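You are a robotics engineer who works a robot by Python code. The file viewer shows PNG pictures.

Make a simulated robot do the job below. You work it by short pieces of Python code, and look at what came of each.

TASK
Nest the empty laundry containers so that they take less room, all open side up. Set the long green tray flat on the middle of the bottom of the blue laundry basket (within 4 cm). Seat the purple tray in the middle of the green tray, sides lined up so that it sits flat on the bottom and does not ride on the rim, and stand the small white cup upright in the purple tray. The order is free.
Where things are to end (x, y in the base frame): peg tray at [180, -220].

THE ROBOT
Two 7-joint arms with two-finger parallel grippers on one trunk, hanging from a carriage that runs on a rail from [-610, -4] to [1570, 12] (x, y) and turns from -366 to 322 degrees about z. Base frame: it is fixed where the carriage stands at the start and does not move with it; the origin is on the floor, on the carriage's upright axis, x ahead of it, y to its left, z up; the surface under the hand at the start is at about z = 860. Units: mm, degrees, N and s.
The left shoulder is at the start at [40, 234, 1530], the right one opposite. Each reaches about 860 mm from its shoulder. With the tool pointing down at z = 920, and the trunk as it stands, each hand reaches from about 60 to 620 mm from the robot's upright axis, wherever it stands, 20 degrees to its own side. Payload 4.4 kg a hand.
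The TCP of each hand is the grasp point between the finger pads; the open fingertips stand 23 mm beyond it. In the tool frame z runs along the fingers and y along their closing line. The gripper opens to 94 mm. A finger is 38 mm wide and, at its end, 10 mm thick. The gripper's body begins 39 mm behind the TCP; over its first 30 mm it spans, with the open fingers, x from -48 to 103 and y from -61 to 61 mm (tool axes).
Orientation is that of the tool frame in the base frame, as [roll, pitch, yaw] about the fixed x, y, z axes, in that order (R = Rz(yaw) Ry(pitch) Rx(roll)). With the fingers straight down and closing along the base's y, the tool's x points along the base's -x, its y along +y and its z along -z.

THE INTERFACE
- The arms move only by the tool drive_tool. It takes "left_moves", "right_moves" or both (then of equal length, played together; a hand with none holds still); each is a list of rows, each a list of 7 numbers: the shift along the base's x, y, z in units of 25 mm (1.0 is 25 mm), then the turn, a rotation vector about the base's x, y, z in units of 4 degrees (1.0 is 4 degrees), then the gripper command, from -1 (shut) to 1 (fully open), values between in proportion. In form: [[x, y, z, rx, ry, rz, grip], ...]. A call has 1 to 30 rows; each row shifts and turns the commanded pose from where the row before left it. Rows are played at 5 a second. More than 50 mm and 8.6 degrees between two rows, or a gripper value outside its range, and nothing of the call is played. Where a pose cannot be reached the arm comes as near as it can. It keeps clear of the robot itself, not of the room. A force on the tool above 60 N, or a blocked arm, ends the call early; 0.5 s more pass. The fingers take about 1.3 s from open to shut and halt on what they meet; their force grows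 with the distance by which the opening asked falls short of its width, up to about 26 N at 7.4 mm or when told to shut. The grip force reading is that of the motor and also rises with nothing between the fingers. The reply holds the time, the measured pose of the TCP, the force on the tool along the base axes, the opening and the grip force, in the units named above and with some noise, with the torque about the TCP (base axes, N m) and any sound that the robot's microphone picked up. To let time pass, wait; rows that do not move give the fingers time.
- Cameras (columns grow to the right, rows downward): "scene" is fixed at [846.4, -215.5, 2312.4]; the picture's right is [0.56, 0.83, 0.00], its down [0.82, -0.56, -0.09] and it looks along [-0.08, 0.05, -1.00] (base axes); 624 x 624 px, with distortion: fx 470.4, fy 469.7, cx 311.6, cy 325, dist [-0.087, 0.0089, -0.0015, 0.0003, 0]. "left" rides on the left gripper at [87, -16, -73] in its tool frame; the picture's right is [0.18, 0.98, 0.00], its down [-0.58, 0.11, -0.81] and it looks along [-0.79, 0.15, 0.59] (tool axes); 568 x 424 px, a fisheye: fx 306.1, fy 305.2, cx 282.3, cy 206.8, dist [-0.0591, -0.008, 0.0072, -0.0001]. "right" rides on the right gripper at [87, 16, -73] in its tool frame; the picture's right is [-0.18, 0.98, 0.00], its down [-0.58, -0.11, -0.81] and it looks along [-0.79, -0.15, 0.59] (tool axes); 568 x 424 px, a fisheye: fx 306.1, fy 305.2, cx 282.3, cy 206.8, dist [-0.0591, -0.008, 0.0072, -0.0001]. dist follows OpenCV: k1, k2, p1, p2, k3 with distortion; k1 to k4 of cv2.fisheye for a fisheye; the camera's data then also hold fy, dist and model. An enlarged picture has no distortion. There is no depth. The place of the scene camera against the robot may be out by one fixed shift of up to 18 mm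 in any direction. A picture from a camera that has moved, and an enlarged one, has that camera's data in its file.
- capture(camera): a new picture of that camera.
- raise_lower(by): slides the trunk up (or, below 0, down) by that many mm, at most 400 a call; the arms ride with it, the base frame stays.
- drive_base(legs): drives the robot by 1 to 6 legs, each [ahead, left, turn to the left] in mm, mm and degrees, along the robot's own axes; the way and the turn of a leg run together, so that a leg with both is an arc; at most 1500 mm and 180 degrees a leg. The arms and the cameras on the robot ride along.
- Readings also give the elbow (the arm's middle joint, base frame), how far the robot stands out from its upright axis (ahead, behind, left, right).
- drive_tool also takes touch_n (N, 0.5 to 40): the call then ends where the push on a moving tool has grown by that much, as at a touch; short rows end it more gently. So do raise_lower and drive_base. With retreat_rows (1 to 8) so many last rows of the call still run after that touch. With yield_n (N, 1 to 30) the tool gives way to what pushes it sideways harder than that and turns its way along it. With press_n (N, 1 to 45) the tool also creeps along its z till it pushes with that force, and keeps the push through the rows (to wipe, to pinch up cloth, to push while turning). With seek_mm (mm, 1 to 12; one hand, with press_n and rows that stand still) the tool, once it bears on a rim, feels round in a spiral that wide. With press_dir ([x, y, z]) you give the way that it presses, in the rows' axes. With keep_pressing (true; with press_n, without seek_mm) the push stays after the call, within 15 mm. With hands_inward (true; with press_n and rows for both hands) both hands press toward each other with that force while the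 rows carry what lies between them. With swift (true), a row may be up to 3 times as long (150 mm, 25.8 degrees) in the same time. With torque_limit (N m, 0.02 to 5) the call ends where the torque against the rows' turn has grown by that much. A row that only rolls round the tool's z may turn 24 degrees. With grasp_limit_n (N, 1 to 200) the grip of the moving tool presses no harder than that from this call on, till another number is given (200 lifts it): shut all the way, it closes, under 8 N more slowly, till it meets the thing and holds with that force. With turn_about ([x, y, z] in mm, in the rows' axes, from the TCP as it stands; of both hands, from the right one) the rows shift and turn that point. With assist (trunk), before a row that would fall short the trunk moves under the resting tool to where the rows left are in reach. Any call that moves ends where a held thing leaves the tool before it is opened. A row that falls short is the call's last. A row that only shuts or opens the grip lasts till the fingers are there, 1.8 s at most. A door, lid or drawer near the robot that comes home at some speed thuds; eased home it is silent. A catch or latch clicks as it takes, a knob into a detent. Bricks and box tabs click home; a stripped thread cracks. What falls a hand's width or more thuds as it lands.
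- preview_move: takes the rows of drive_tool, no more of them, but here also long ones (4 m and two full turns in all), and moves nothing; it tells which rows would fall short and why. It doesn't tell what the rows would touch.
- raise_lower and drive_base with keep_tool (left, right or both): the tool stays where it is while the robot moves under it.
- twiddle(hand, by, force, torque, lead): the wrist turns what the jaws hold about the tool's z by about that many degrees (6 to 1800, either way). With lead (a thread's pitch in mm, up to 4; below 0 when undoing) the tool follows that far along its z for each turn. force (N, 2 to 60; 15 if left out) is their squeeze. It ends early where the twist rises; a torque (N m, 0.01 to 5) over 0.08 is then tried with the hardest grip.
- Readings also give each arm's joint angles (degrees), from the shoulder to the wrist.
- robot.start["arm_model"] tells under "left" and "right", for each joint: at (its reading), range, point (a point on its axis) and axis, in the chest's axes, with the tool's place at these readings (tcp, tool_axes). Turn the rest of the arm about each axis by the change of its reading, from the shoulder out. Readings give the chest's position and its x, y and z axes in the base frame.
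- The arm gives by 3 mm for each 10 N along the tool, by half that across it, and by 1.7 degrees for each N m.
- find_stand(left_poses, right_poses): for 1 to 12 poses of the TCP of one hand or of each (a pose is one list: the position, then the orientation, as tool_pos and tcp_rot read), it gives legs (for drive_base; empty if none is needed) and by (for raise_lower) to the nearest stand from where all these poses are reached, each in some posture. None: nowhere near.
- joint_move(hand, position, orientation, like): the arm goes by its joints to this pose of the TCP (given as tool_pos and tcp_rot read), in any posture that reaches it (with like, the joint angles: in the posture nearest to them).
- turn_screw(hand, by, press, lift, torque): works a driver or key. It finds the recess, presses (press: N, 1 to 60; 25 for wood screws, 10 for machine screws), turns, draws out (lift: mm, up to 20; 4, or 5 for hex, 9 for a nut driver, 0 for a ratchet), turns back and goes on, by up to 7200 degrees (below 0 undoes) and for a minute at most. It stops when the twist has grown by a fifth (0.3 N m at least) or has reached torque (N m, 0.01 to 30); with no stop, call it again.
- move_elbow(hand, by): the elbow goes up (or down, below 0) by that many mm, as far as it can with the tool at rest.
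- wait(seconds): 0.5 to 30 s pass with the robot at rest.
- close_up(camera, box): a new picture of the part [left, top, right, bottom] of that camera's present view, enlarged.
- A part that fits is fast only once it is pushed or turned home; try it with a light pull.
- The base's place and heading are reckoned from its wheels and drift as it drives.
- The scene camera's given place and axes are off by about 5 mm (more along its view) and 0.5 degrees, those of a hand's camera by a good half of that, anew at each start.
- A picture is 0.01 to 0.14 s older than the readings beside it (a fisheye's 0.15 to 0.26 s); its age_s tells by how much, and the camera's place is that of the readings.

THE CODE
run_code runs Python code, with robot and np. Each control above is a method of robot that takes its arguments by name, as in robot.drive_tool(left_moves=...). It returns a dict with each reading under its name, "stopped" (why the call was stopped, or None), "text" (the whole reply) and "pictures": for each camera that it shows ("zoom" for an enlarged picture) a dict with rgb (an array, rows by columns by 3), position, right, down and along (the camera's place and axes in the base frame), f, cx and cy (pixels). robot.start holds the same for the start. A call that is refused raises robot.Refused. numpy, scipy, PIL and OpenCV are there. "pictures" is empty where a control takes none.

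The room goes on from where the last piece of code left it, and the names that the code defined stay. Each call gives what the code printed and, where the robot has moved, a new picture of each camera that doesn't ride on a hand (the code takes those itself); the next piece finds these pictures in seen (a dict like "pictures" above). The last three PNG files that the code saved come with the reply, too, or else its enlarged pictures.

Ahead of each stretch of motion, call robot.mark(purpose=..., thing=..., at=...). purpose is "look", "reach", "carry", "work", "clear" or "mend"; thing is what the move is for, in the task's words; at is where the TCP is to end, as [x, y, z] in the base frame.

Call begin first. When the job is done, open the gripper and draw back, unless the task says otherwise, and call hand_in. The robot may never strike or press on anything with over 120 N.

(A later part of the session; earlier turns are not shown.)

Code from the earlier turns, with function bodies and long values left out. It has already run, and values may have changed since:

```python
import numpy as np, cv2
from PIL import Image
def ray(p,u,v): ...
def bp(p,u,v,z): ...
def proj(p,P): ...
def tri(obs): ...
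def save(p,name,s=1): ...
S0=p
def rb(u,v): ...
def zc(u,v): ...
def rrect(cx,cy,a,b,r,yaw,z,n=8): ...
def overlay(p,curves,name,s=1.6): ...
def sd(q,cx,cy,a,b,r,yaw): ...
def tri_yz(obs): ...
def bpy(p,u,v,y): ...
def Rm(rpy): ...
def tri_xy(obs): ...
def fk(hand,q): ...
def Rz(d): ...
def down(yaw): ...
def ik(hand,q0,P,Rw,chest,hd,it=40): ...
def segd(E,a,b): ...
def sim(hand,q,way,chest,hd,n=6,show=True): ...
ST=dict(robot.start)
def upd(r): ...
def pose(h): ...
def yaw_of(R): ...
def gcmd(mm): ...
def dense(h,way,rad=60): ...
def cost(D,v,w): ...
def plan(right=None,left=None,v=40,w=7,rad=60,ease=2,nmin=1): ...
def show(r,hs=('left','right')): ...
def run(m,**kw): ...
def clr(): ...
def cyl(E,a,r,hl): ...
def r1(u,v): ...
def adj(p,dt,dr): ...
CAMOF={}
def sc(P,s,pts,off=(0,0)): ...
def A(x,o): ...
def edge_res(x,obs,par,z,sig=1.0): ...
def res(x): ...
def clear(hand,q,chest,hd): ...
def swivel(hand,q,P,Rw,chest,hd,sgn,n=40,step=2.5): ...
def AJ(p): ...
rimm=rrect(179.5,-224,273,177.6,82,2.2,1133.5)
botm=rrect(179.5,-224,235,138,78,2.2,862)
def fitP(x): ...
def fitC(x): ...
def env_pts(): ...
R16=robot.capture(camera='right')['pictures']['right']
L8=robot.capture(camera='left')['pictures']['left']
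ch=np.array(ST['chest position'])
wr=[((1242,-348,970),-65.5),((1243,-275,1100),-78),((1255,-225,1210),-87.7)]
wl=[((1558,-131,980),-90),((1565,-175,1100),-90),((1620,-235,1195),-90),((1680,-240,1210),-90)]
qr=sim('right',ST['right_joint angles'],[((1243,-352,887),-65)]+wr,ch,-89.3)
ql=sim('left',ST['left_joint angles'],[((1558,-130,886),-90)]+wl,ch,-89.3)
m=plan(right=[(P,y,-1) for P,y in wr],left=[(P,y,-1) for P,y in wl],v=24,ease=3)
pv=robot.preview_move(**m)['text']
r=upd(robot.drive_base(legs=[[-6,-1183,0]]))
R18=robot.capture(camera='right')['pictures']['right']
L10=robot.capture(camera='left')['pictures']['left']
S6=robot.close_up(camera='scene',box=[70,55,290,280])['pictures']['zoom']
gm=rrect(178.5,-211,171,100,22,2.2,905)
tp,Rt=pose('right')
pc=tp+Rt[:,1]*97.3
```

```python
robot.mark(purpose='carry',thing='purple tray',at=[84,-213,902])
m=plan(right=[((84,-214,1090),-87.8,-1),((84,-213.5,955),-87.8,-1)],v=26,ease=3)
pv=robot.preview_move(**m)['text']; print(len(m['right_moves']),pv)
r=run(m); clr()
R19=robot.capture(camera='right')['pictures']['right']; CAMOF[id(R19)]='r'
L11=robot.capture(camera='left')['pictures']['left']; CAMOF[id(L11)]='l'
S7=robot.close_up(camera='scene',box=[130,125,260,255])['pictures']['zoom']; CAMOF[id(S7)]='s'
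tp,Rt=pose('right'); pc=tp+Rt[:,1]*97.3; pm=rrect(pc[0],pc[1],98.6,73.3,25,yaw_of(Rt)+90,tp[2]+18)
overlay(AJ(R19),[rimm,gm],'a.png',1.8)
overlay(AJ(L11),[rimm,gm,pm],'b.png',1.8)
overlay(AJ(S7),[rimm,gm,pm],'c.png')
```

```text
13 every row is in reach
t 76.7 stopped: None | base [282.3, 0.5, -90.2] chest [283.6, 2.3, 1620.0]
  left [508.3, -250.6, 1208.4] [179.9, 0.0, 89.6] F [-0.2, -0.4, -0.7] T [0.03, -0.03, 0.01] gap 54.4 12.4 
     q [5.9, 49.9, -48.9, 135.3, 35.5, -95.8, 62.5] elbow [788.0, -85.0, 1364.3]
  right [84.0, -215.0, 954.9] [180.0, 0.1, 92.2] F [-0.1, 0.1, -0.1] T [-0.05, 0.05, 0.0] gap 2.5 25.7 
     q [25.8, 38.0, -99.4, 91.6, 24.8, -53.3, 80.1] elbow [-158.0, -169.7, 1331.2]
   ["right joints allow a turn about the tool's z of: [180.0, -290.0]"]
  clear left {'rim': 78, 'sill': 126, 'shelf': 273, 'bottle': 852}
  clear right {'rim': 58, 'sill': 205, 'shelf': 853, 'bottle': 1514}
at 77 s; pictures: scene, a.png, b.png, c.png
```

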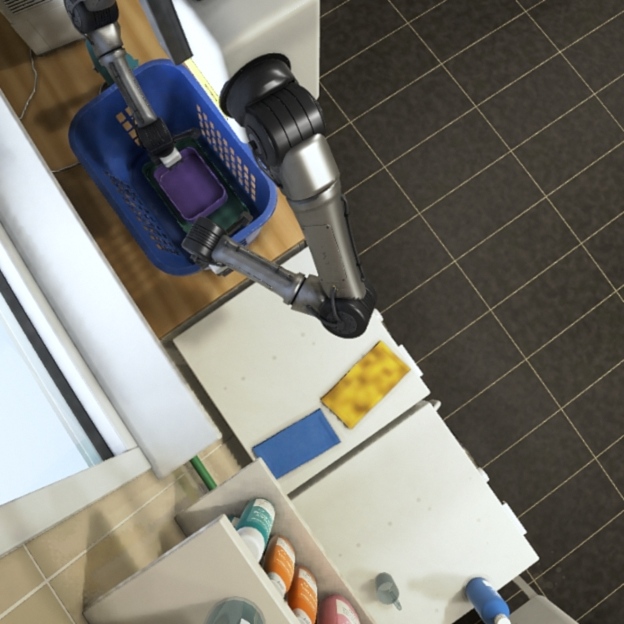

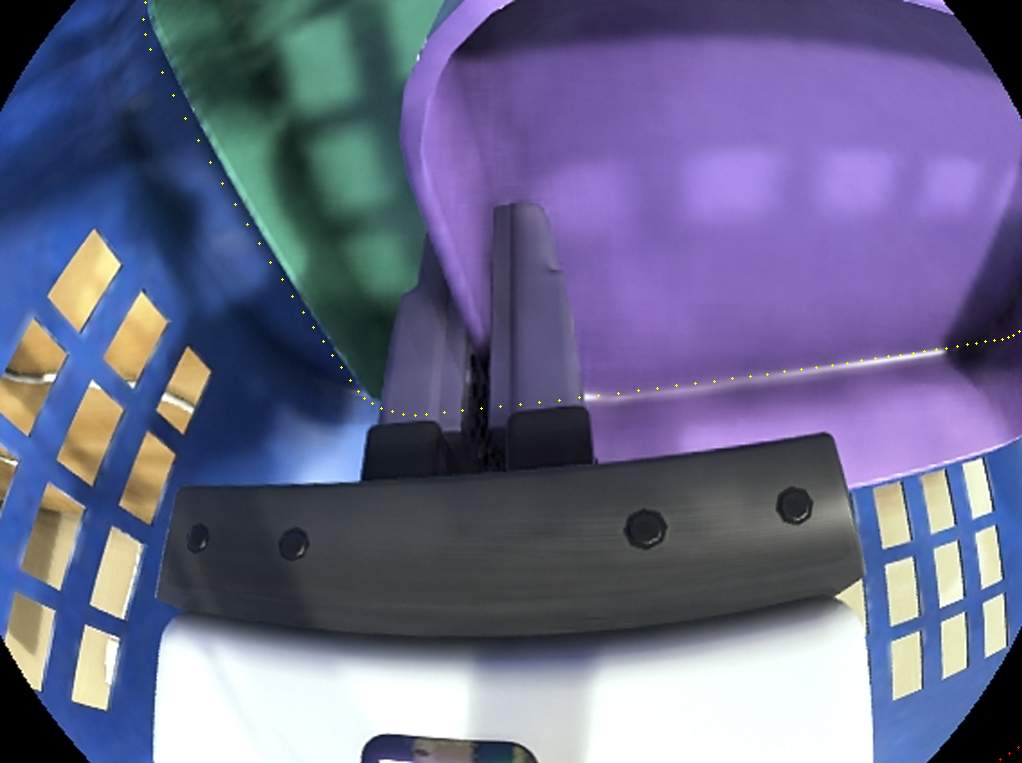

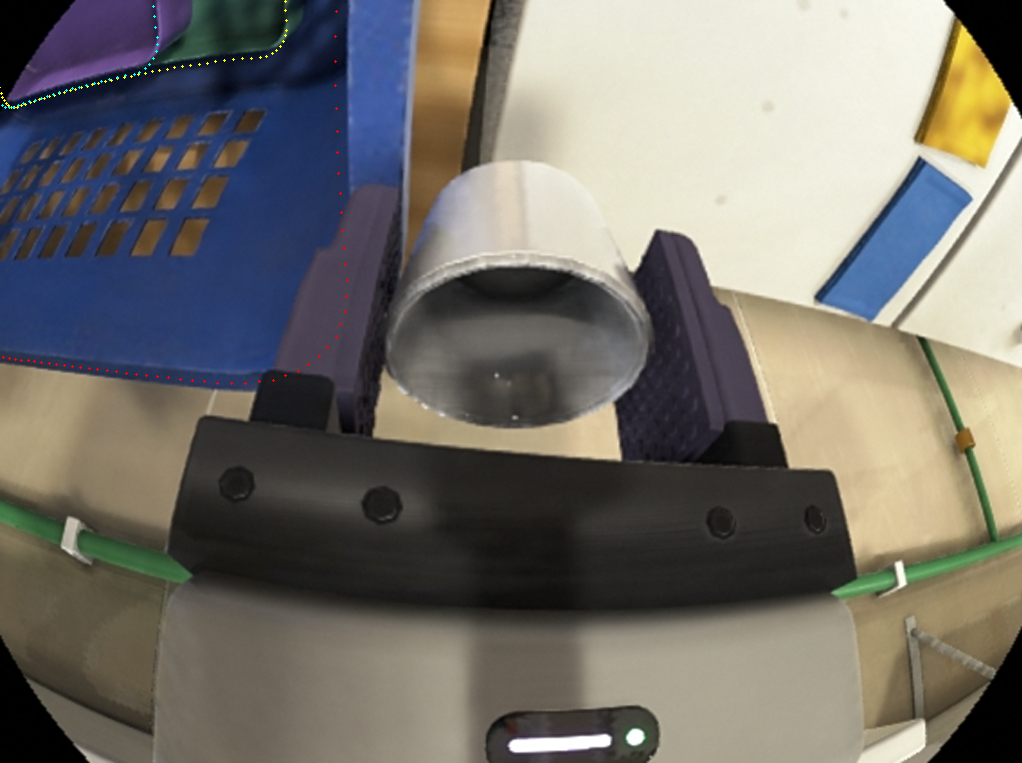

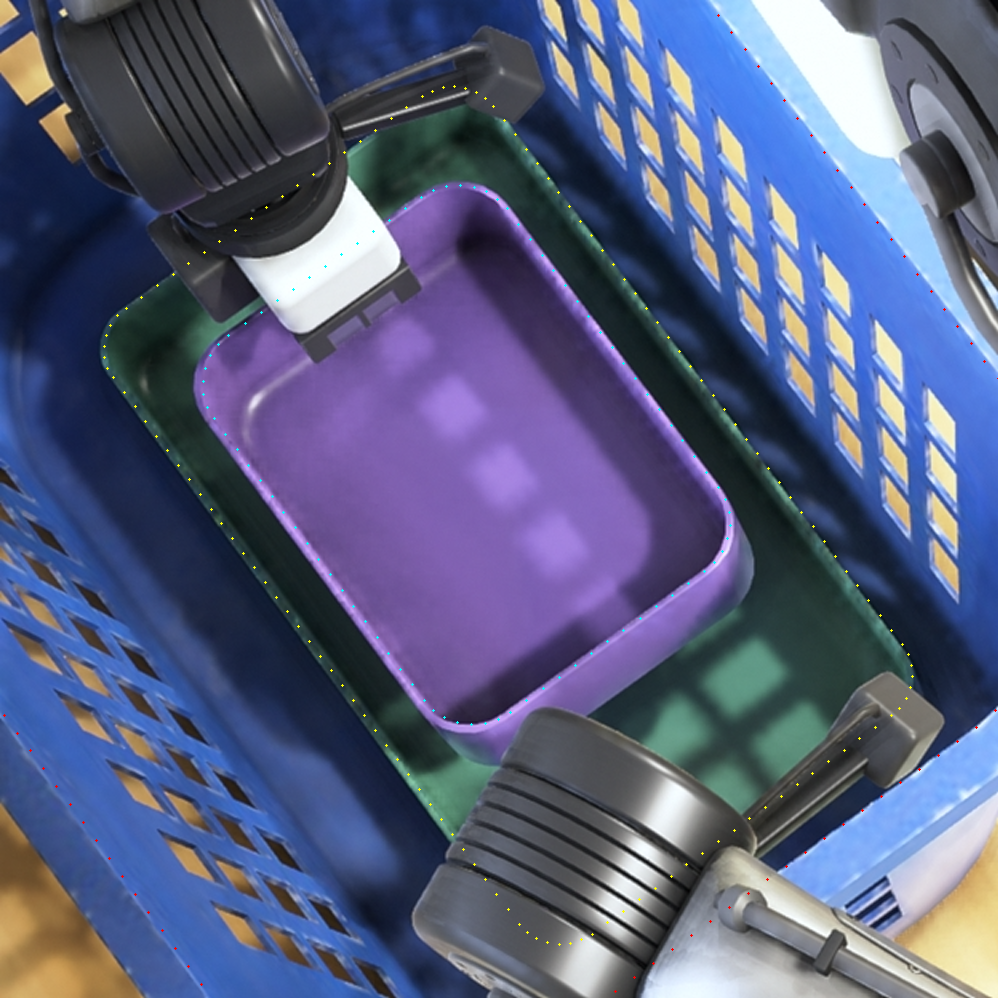

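```python
m=plan(right=[((84,-214.5,892),-87.8,-1)],v=5,ease=0)
r=run(m,touch_n=5); clr()
R20=robot.capture(camera='right')['pictures']['right']; CAMOF[id(R20)]='r'
S8=robot.close_up(camera='scene',box=[130,125,260,255])['pictures']['zoom']; CAMOF[id(S8)]='s'
tp,Rt=pose('right'); pc=tp+Rt[:,1]*97.3; pm=rrect(pc[0],pc[1],98.6,73.3,25,yaw_of(Rt)+90,tp[2]+18)
overlay(AJ(R20),[gm],'a.png',1.6)
overlay(AJ(S8),[gm,pm],'c.png')
```

```text
t 79.6 stopped: stopped in row 12 (right hand): the force on the tool changed by as much as was asked; the commanded pose now lies on the row's line, as far along as the tool got | base [282.3, 0.5, -90.2] chest [283.6, 2.3, 1620.4]
  left [508.3, -250.6, 1208.4] [179.9, 0.0, 89.6] F [-0.3, 0.2, -0.8] T [0.01, -0.01, 0.0] gap 54.4 12.2 
     q [5.8, 49.9, -48.9, 135.2, 35.4, -95.7, 62.5] elbow [790.8, -84.0, 1364.1]
  right [82.8, -214.4, 906.1] [179.8, -0.2, 92.2] F [-0.2, 0.7, 0.2] T [-0.06, 0.02, 0.03] gap 2.5 26.0 
     q [23.7, 32.7, -100.0, 78.9, 26.0, -45.9, 77.8] elbow [-127.5, -166.9, 1316.8]
   ["right joints allow a turn about the tool's z of: [180.0, -290.0]", "stopped in row 12 (right hand): the force on the tool changed by as much as was asked; the commanded pose now lies on the row's line, as far along as the tool got"]
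  clear left {'rim': 78, 'sill': 126, 'shelf': 273, 'bottle': 852}
  clear right {'rim': 38, 'sill': 209, 'shelf': 871, 'bottle': 1515}
at 80 s; pictures: scene, a.png, c.png
```

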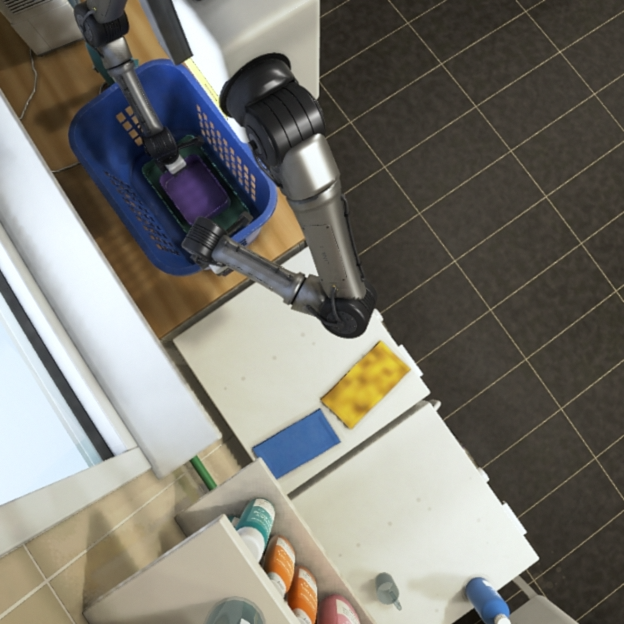

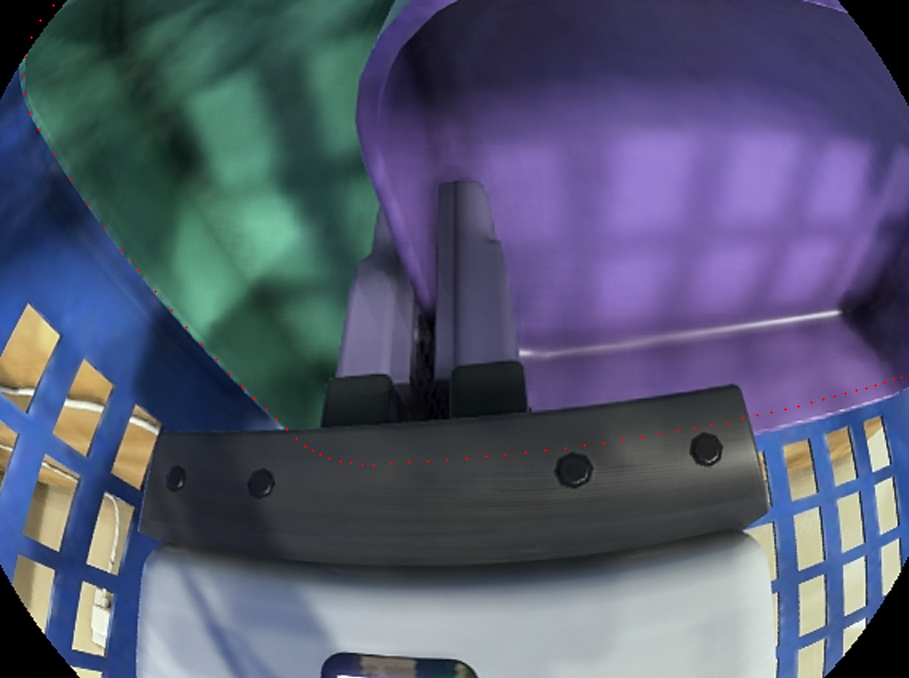

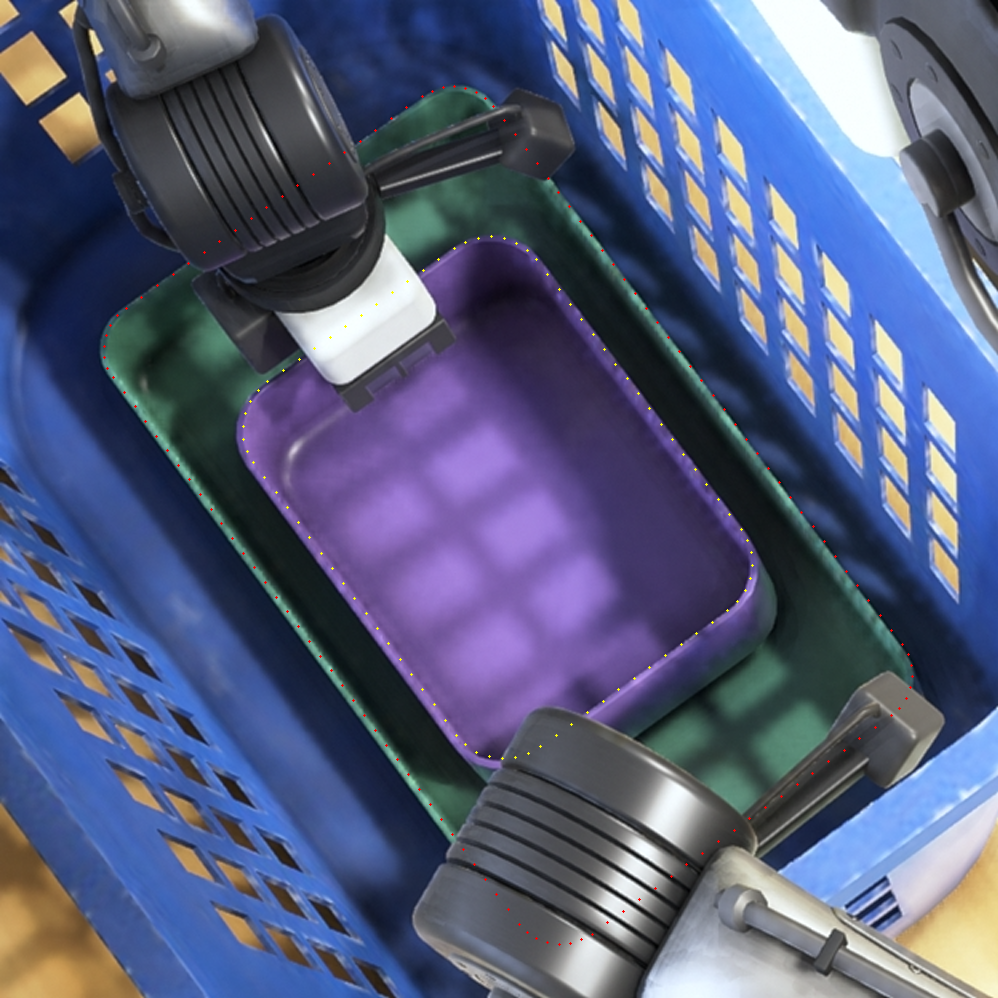

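```python
ch=np.array(ST['chest position'])
wl=[((300,-222,1207),-89),((184,-211,1140),-88),((180.5,-211,960),-88)]
sim('left',ST['left_joint angles'],[((508,-250,1208),-90)]+wl+[((180.5,-211,905),-88)],ch,-90.2)
robot.mark(purpose='clear',thing='purple tray',at=[-15,-235,1230])
r=run(dict(right_moves=[[0,0,0,0,0,0,gcmd(26)]]))
tp,Rt=pose('right')
mr=plan(right=[((tp[0],tp[1],975),-87.8,gcmd(26)),((75,-220,1180),-88,gcmd(60)),((-15,-235,1230),-90,1.0)],v=38,rad=50)['right_moves']
ml=plan(left=[(P,y,-1) for P,y in wl],v=28,ease=3,rad=70)['left_moves']
off=8; N=max(len(mr),off+len(ml))
m=dict(right_moves=mr+[[0,0,0,0,0,0,1.0]]*(N-len(mr)),left_moves=[[0,0,0,0,0,0,-1]]*off+ml+[[0,0,0,0,0,0,-1]]*(N-off-len(ml)))
Pr=tp+25*np.cumsum(np.array(m['right_moves'])[:,:3],0); Pl=pose('left')[0]+25*np.cumsum(np.array(m['left_moves'])[:,:3],0)
print(N,len(mr),'min x gap',(Pl[:,0]-Pr[:,0]).min())
pv=robot.preview_move(**m)['text']; print(pv)
if pv.startswith('every'):
    robot.mark(purpose='carry',thing='small white cup',at=[180.5,-211,909])
    r=run(m); clr()
    L12=robot.capture(camera='left')['pictures']['left']; CAMOF[id(L12)]='l'
    S9=robot.close_up(camera='scene',box=[130,125,260,255])['pictures']['zoom']; CAMOF[id(S9)]='s'
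    overlay(AJ(L12),[gm,pm],'a.png',1.6)
    overlay(AJ(S9),[gm,pm],'c.png')
```

```text
(300, -222, 1207) -89 err 0.0 [  12.   16.  -66.  125.   19. -114.   75.] elbow [ 594. -125. 1263.] {'rim': 73, 'sill': 132, 'shelf': 284, 'bottle': 871}
(184, -211, 1140) -88 err 0.0 [  11.    1.  -72.  102.   12. -104.   77.] elbow [ 495. -122. 1255.] {'rim': 58, 'sill': 157, 'shelf': 401, 'bottle': 1030}
(180.5, -211, 960) -88 err 0.0 [ 10.  -4. -75.  64.   9. -71.  74.] elbow [ 462. -112. 1256.] {'rim': 37, 'sill': 173, 'shelf': 463, 'bottle': 1107}
(180.5, -211, 905) -88 err 0.0 [ 11. -10. -75.  45.  10. -58.  72.] elbow [ 423. -116. 1265.] {'rim': 37, 'sill': 253, 'shelf': 487, 'bottle': 1141}
t 80.6 stopped: None | base [282.3, 0.5, -90.2] chest [283.6, 2.3, 1620.5]
  left [508.4, -250.6, 1208.4] [179.9, 0.0, 89.6] F [-0.2, -0.1, -1.5] T [-0.01, 0.0, 0.0] gap 54.4 12.4 
     q [5.8, 49.9, -48.9, 135.2, 35.4, -95.7, 62.5] elbow [790.8, -84.0, 1364.1]
  right [82.8, -214.4, 906.1] [179.8, -0.2, 92.2] F [0.0, 0.1, 0.3] T [-0.02, 0.0, 0.02] gap 25.5 0.1 
     q [23.7, 32.7, -100.0, 78.9, 26.0, -45.9, 77.8] elbow [-125.3, -166.9, 1314.4]
   ["right joints allow a turn about the tool's z of: [180.0, -290.0]"]
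30 12 min x gap 195.50000000000006
every row is in reach
t 87.1 stopped: None | base [282.3, 0.5, -90.2] chest [283.6, 2.3, 1620.9]
  left [179.1, -210.2, 960.0] [-179.9, 0.0, 92.1] F [-0.6, -0.3, -1.3] T [0.01, -0.02, -0.01] gap 54.4 12.8 
     q [9.6, -4.2, -73.6, 64.5, 8.5, -71.3, 73.0] elbow [462.0, -105.8, 1256.8]
  right [-13.2, -235.4, 1229.4] [-179.9, 0.1, 90.3] F [-0.3, 0.6, -0.1] T [0.01, -0.04, -0.02] gap 94.1 0.0 
     q [42.5, 72.5, -92.0, 138.7, 43.1, -71.9, 74.1] elbow [-297.8, -130.7, 1514.4]
   ["left joints allow a turn about the tool's z of: [290.0, -70.0]", "right joints allow a turn about the tool's z of: [100.0, -260.0]"]
  clear left {'rim': 38, 'sill': 246, 'shelf': 487, 'bottle': 1139}
  clear right {'rim': 112, 'sill': 143, 'shelf': 900, 'bottle': 1624}
at 87 s; pictures: scene, a.png, c.png
```

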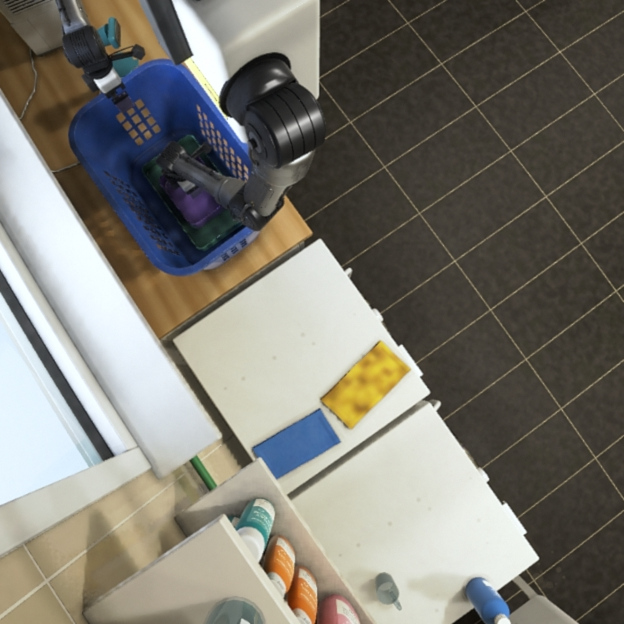

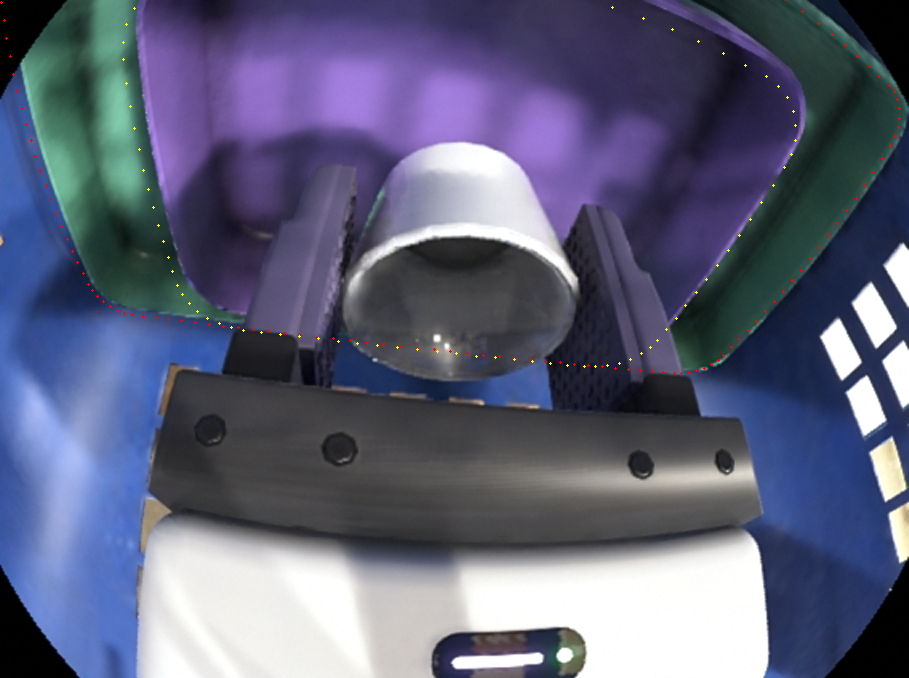

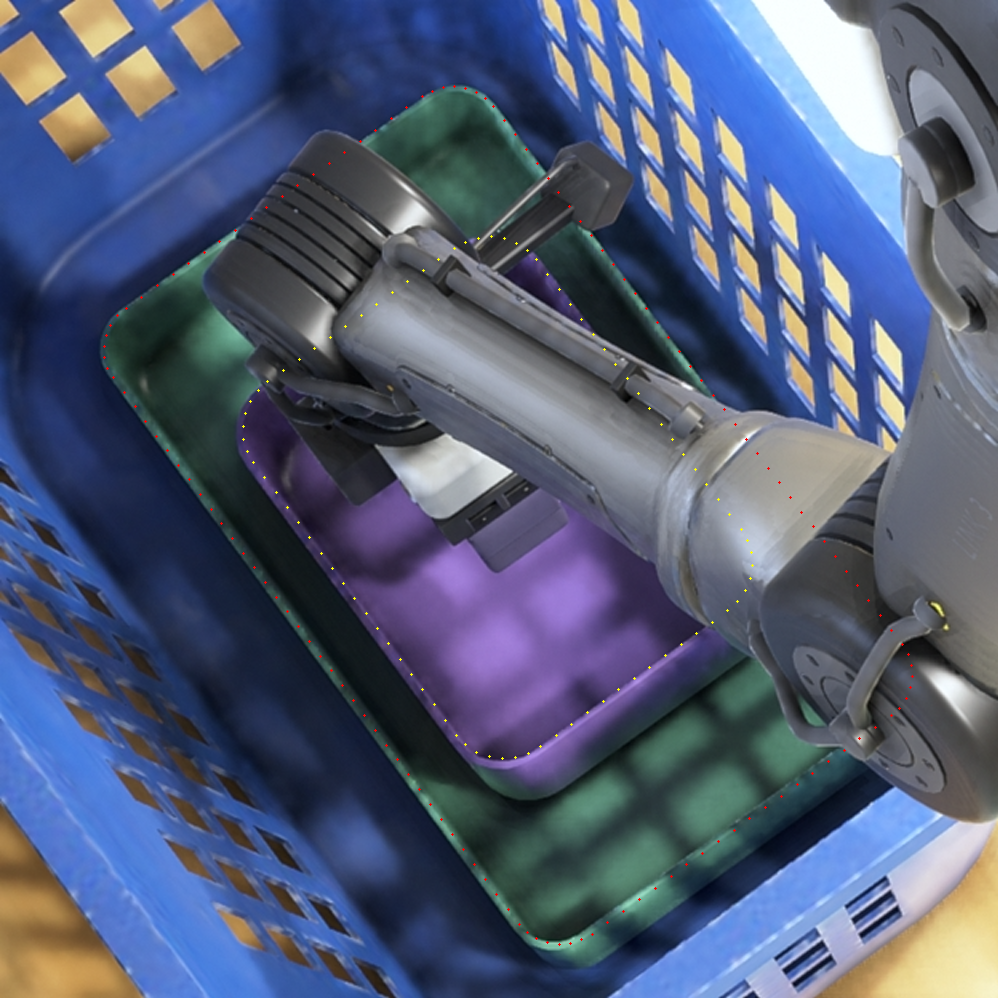

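```python
m=plan(left=[((181,-210.5,899),-88,-1)],v=4.5,ease=0)
r=run(m,touch_n=4); clr()
L13=robot.capture(camera='left')['pictures']['left']; CAMOF[id(L13)]='l'
save(L13,'a.png',1.6)
```

```text
t 91.3 stopped: stopped in row 14 (left hand): the force on the tool changed by as much as was asked; the commanded pose now lies on the row's line, as far along as the tool got | base [282.3, 0.5, -90.2] chest [283.6, 2.3, 1620.2]
  left [181.1, -210.7, 908.8] [-180.0, 0.0, 92.1] F [-0.7, 0.2, 0.3] T [-0.01, -0.01, -0.02] gap 54.4 12.4 
     q [27.5, -10.6, -113.6, 47.1, 38.4, -51.6, 92.9] elbow [422.3, -194.5, 1291.9]
  right [-13.3, -235.4, 1229.3] [-179.9, 0.1, 90.3] F [0.3, -0.3, 0.1] T [-0.02, 0.01, 0.0] gap 94.1 0.1 
     q [42.6, 72.6, -91.9, 138.8, 43.2, -71.9, 74.1] elbow [-295.8, -131.3, 1512.7]
   ["left hand out of reach, approached as far as the arm can: row 13 (row 13: the arm would meet the robot's body; short by 4.0 mm and 0.0 degrees)", "left joints allow a turn about the tool's z of: [80.0, -30.0]", "stopped in row 14 (left hand): the force on the tool changed by as much as was asked; the commanded pose now lies on the row's line, as far along as the tool got"]
  clear left {'rim': 77, 'sill': 181, 'shelf': 473, 'bottle': 1179}
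  clear right {'rim': 113, 'sill': 143, 'shelf': 900, 'bottle': 1624}
at 91 s; pictures: scene, a.png
```

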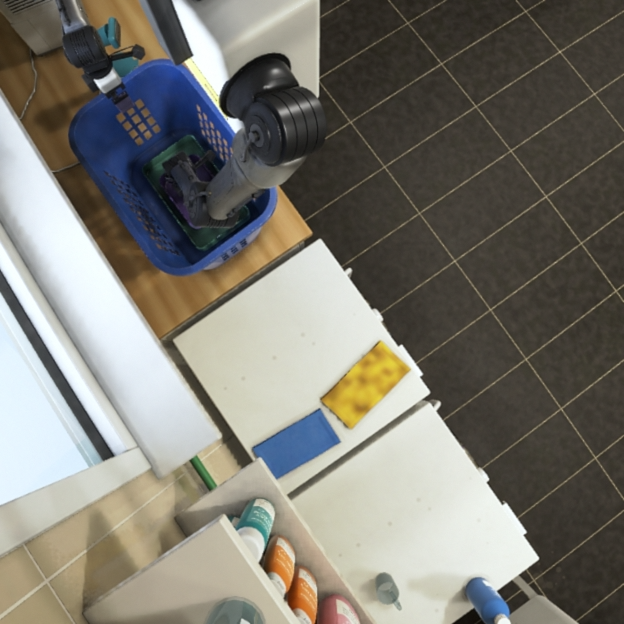

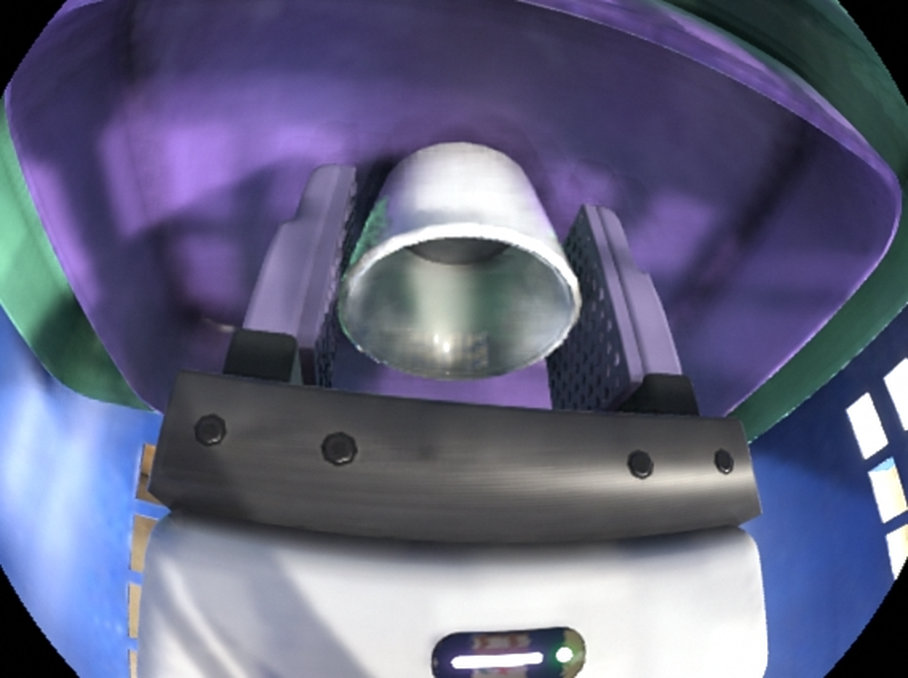

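```python
ch=np.array(ST['chest position'])
wl=[((181,-210.7,985),-88,gcmd(78)),((230,-212,1190),-88,1.0),((490,-225,1210),-90,1.0)]
sim('left',ST['left_joint angles'],[((181,-210.7,909),-88)]+[(P,y) for P,y,g in wl],ch,-90.2,n=10)
robot.mark(purpose='clear',thing='small white cup',at=[490,-225,1210])
r=run(dict(left_moves=[[0,0,0,0,0,0,gcmd(78)]]))
m=plan(left=wl,v=36,rad=50)
pv=robot.preview_move(**m)['text']; print(len(m['left_moves']),pv)
L14=robot.capture(camera='left')['pictures']['left']; save(L14,'a.png',1.6)
```

```text
(181, -210.7, 985) -88 err 0.0 [  35.   -4. -113.   71.   37.  -65.  102.] elbow [ 464. -240. 1307.] {'rim': 75, 'sill': 135, 'shelf': 423, 'bottle': 1144}
(230, -212, 1190) -88 err 0.0 [  49.    8. -105.  115.   45.  -91.  115.] elbow [ 539. -317. 1368.] {'rim': 90, 'sill': 57, 'shelf': 337, 'bottle': 1095}
(490, -225, 1210) -90 err 0.0 [  58.   53. -114.  138.   38.  -75.   97.] elbow [ 799. -243. 1477.] {'rim': 72, 'sill': 57, 'shelf': 134, 'bottle': 878}
t 92.3 stopped: None | base [282.3, 0.5, -90.2] chest [283.6, 2.3, 1620.2]
  left [181.2, -210.7, 908.7] [-180.0, 0.1, 91.6] F [-1.2, 0.3, 0.4] T [-0.01, -0.03, 0.01] gap 77.4 0.1 
     q [27.5, -10.6, -113.7, 47.0, 38.5, -51.6, 92.4] elbow [420.9, -195.3, 1291.3]
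  right [-13.4, -235.4, 1229.4] [-179.9, 0.1, 90.3] F [0.0, -0.3, 0.8] T [0.0, -0.01, 0.01] gap 94.1 0.0 
     q [42.6, 72.6, -91.9, 138.8, 43.2, -71.9, 74.1] elbow [-295.8, -131.3, 1512.7]
   ["left joints allow a turn about the tool's z of: [80.0, -30.0]"]
17 every row is in reach
at 92 s; pictures: scene, a.png
```

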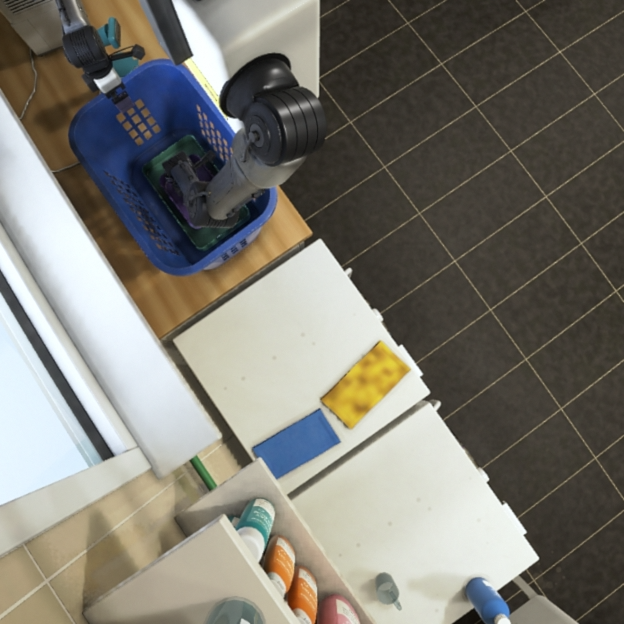

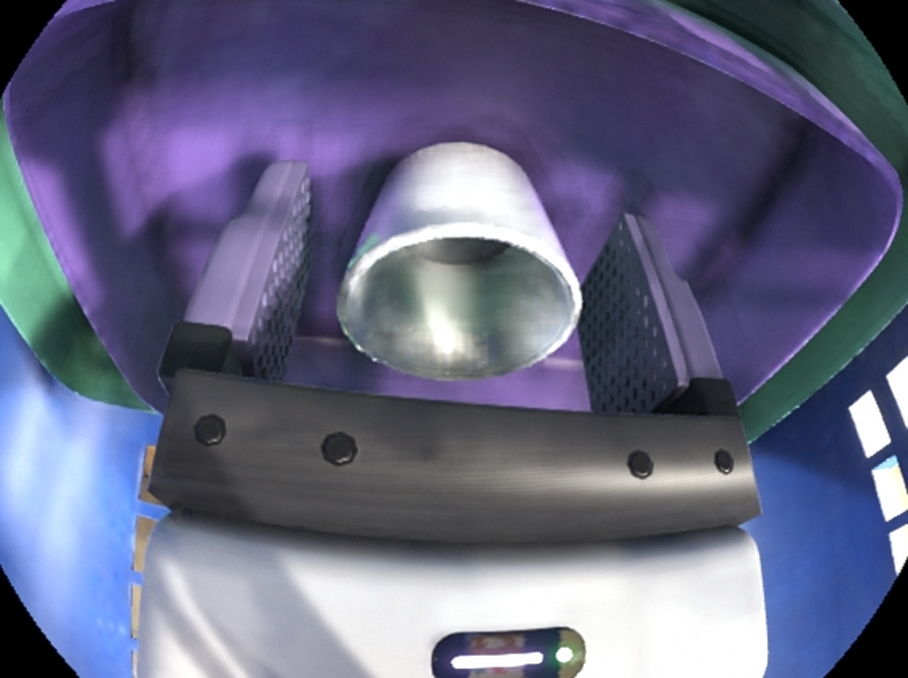

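```python
r=run(m); clr()
F1=robot.close_up(camera='scene',box=[130,125,260,255])['pictures']['zoom']; CAMOF[id(F1)]='s'
F2=robot.close_up(camera='scene',box=[60,10,300,290])['pictures']['zoom']; CAMOF[id(F2)]='s'
overlay(AJ(F1),[gm,pm,rrect(181,-211,27.5,27.5,27.5,0,917)],'a.png')
overlay(AJ(F2),[rimm,botm],'b.png')
Fs=robot.capture(camera='scene')['pictures']['scene']
Image.fromarray(np.concatenate([S0['rgb'],Fs['rgb']],1)).save('c.png')
```

```text
t 96.2 stopped: None | base [282.3, 0.5, -90.2] chest [284.5, 2.8, 1617.9]
  left [489.1, -225.1, 1209.3] [179.9, -0.3, 90.1] F [0.6, 0.6, -0.7] T [0.01, -0.01, -0.02] gap 91.4 0.2 
     q [57.1, 52.9, -112.8, 138.2, 39.0, -76.2, 96.4] elbow [800.5, -241.3, 1476.3]
  right [-13.5, -235.5, 1229.4] [-179.9, 0.1, 90.2] F [1.3, 0.1, -0.1] T [-0.02, 0.02, -0.02] gap 94.1 0.0 
     q [42.6, 72.7, -91.9, 139.0, 43.3, -72.0, 74.0] elbow [-295.8, -131.3, 1512.7]
   ["left joints allow a turn about the tool's z of: [290.0, -180.0]"]
  clear left {'rim': 75, 'sill': 151, 'shelf': 135, 'bottle': 876}
  clear right {'rim': 112, 'sill': 144, 'shelf': 899, 'bottle': 1623}
at 96 s; pictures: scene, a.png, b.png, c.png
```

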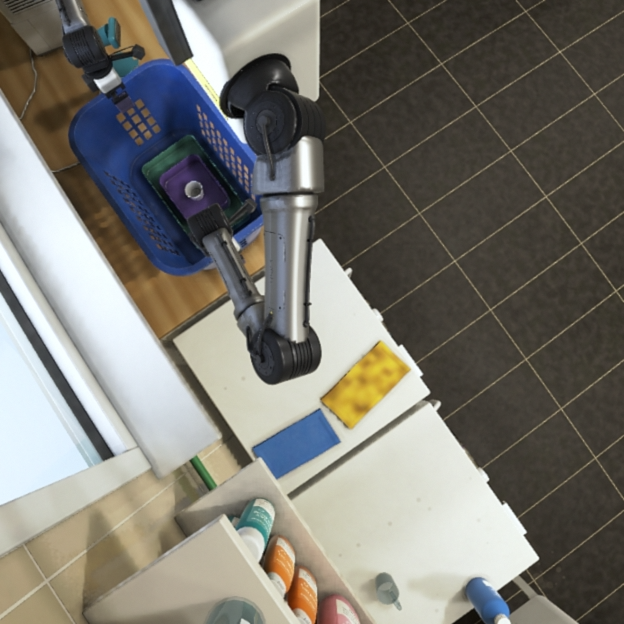

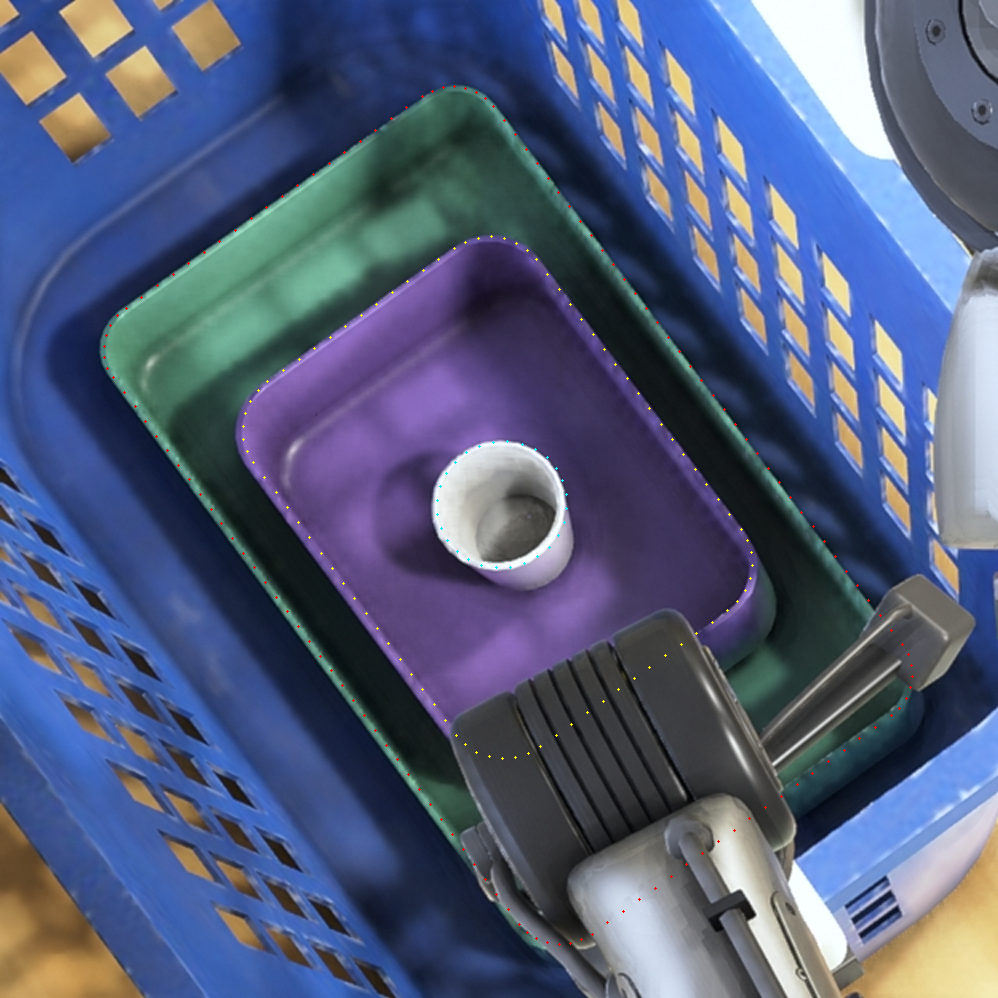

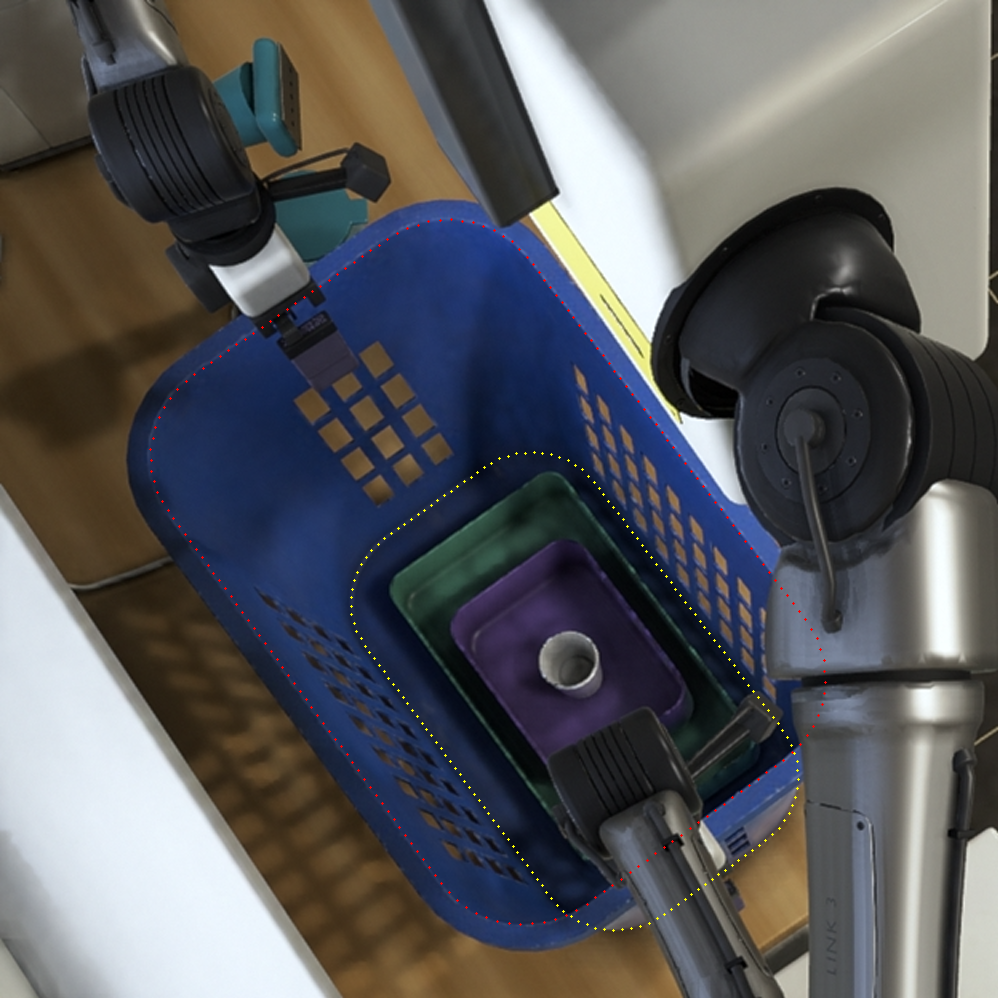

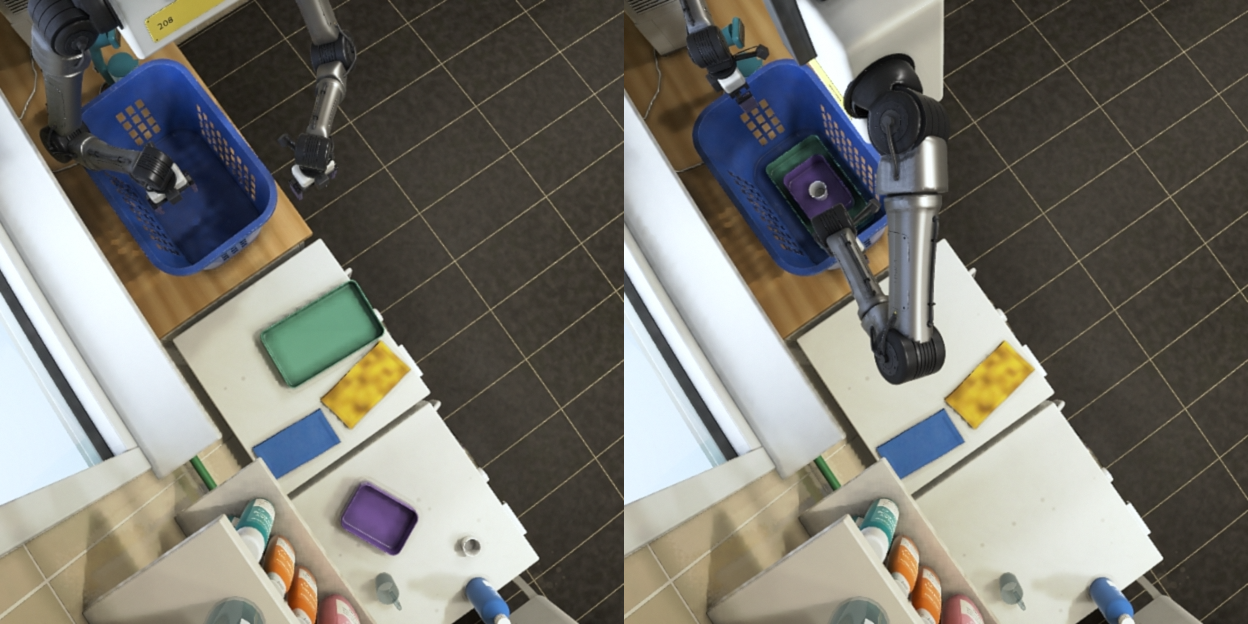

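Request:
hand_in()

```text
Handed in.
```

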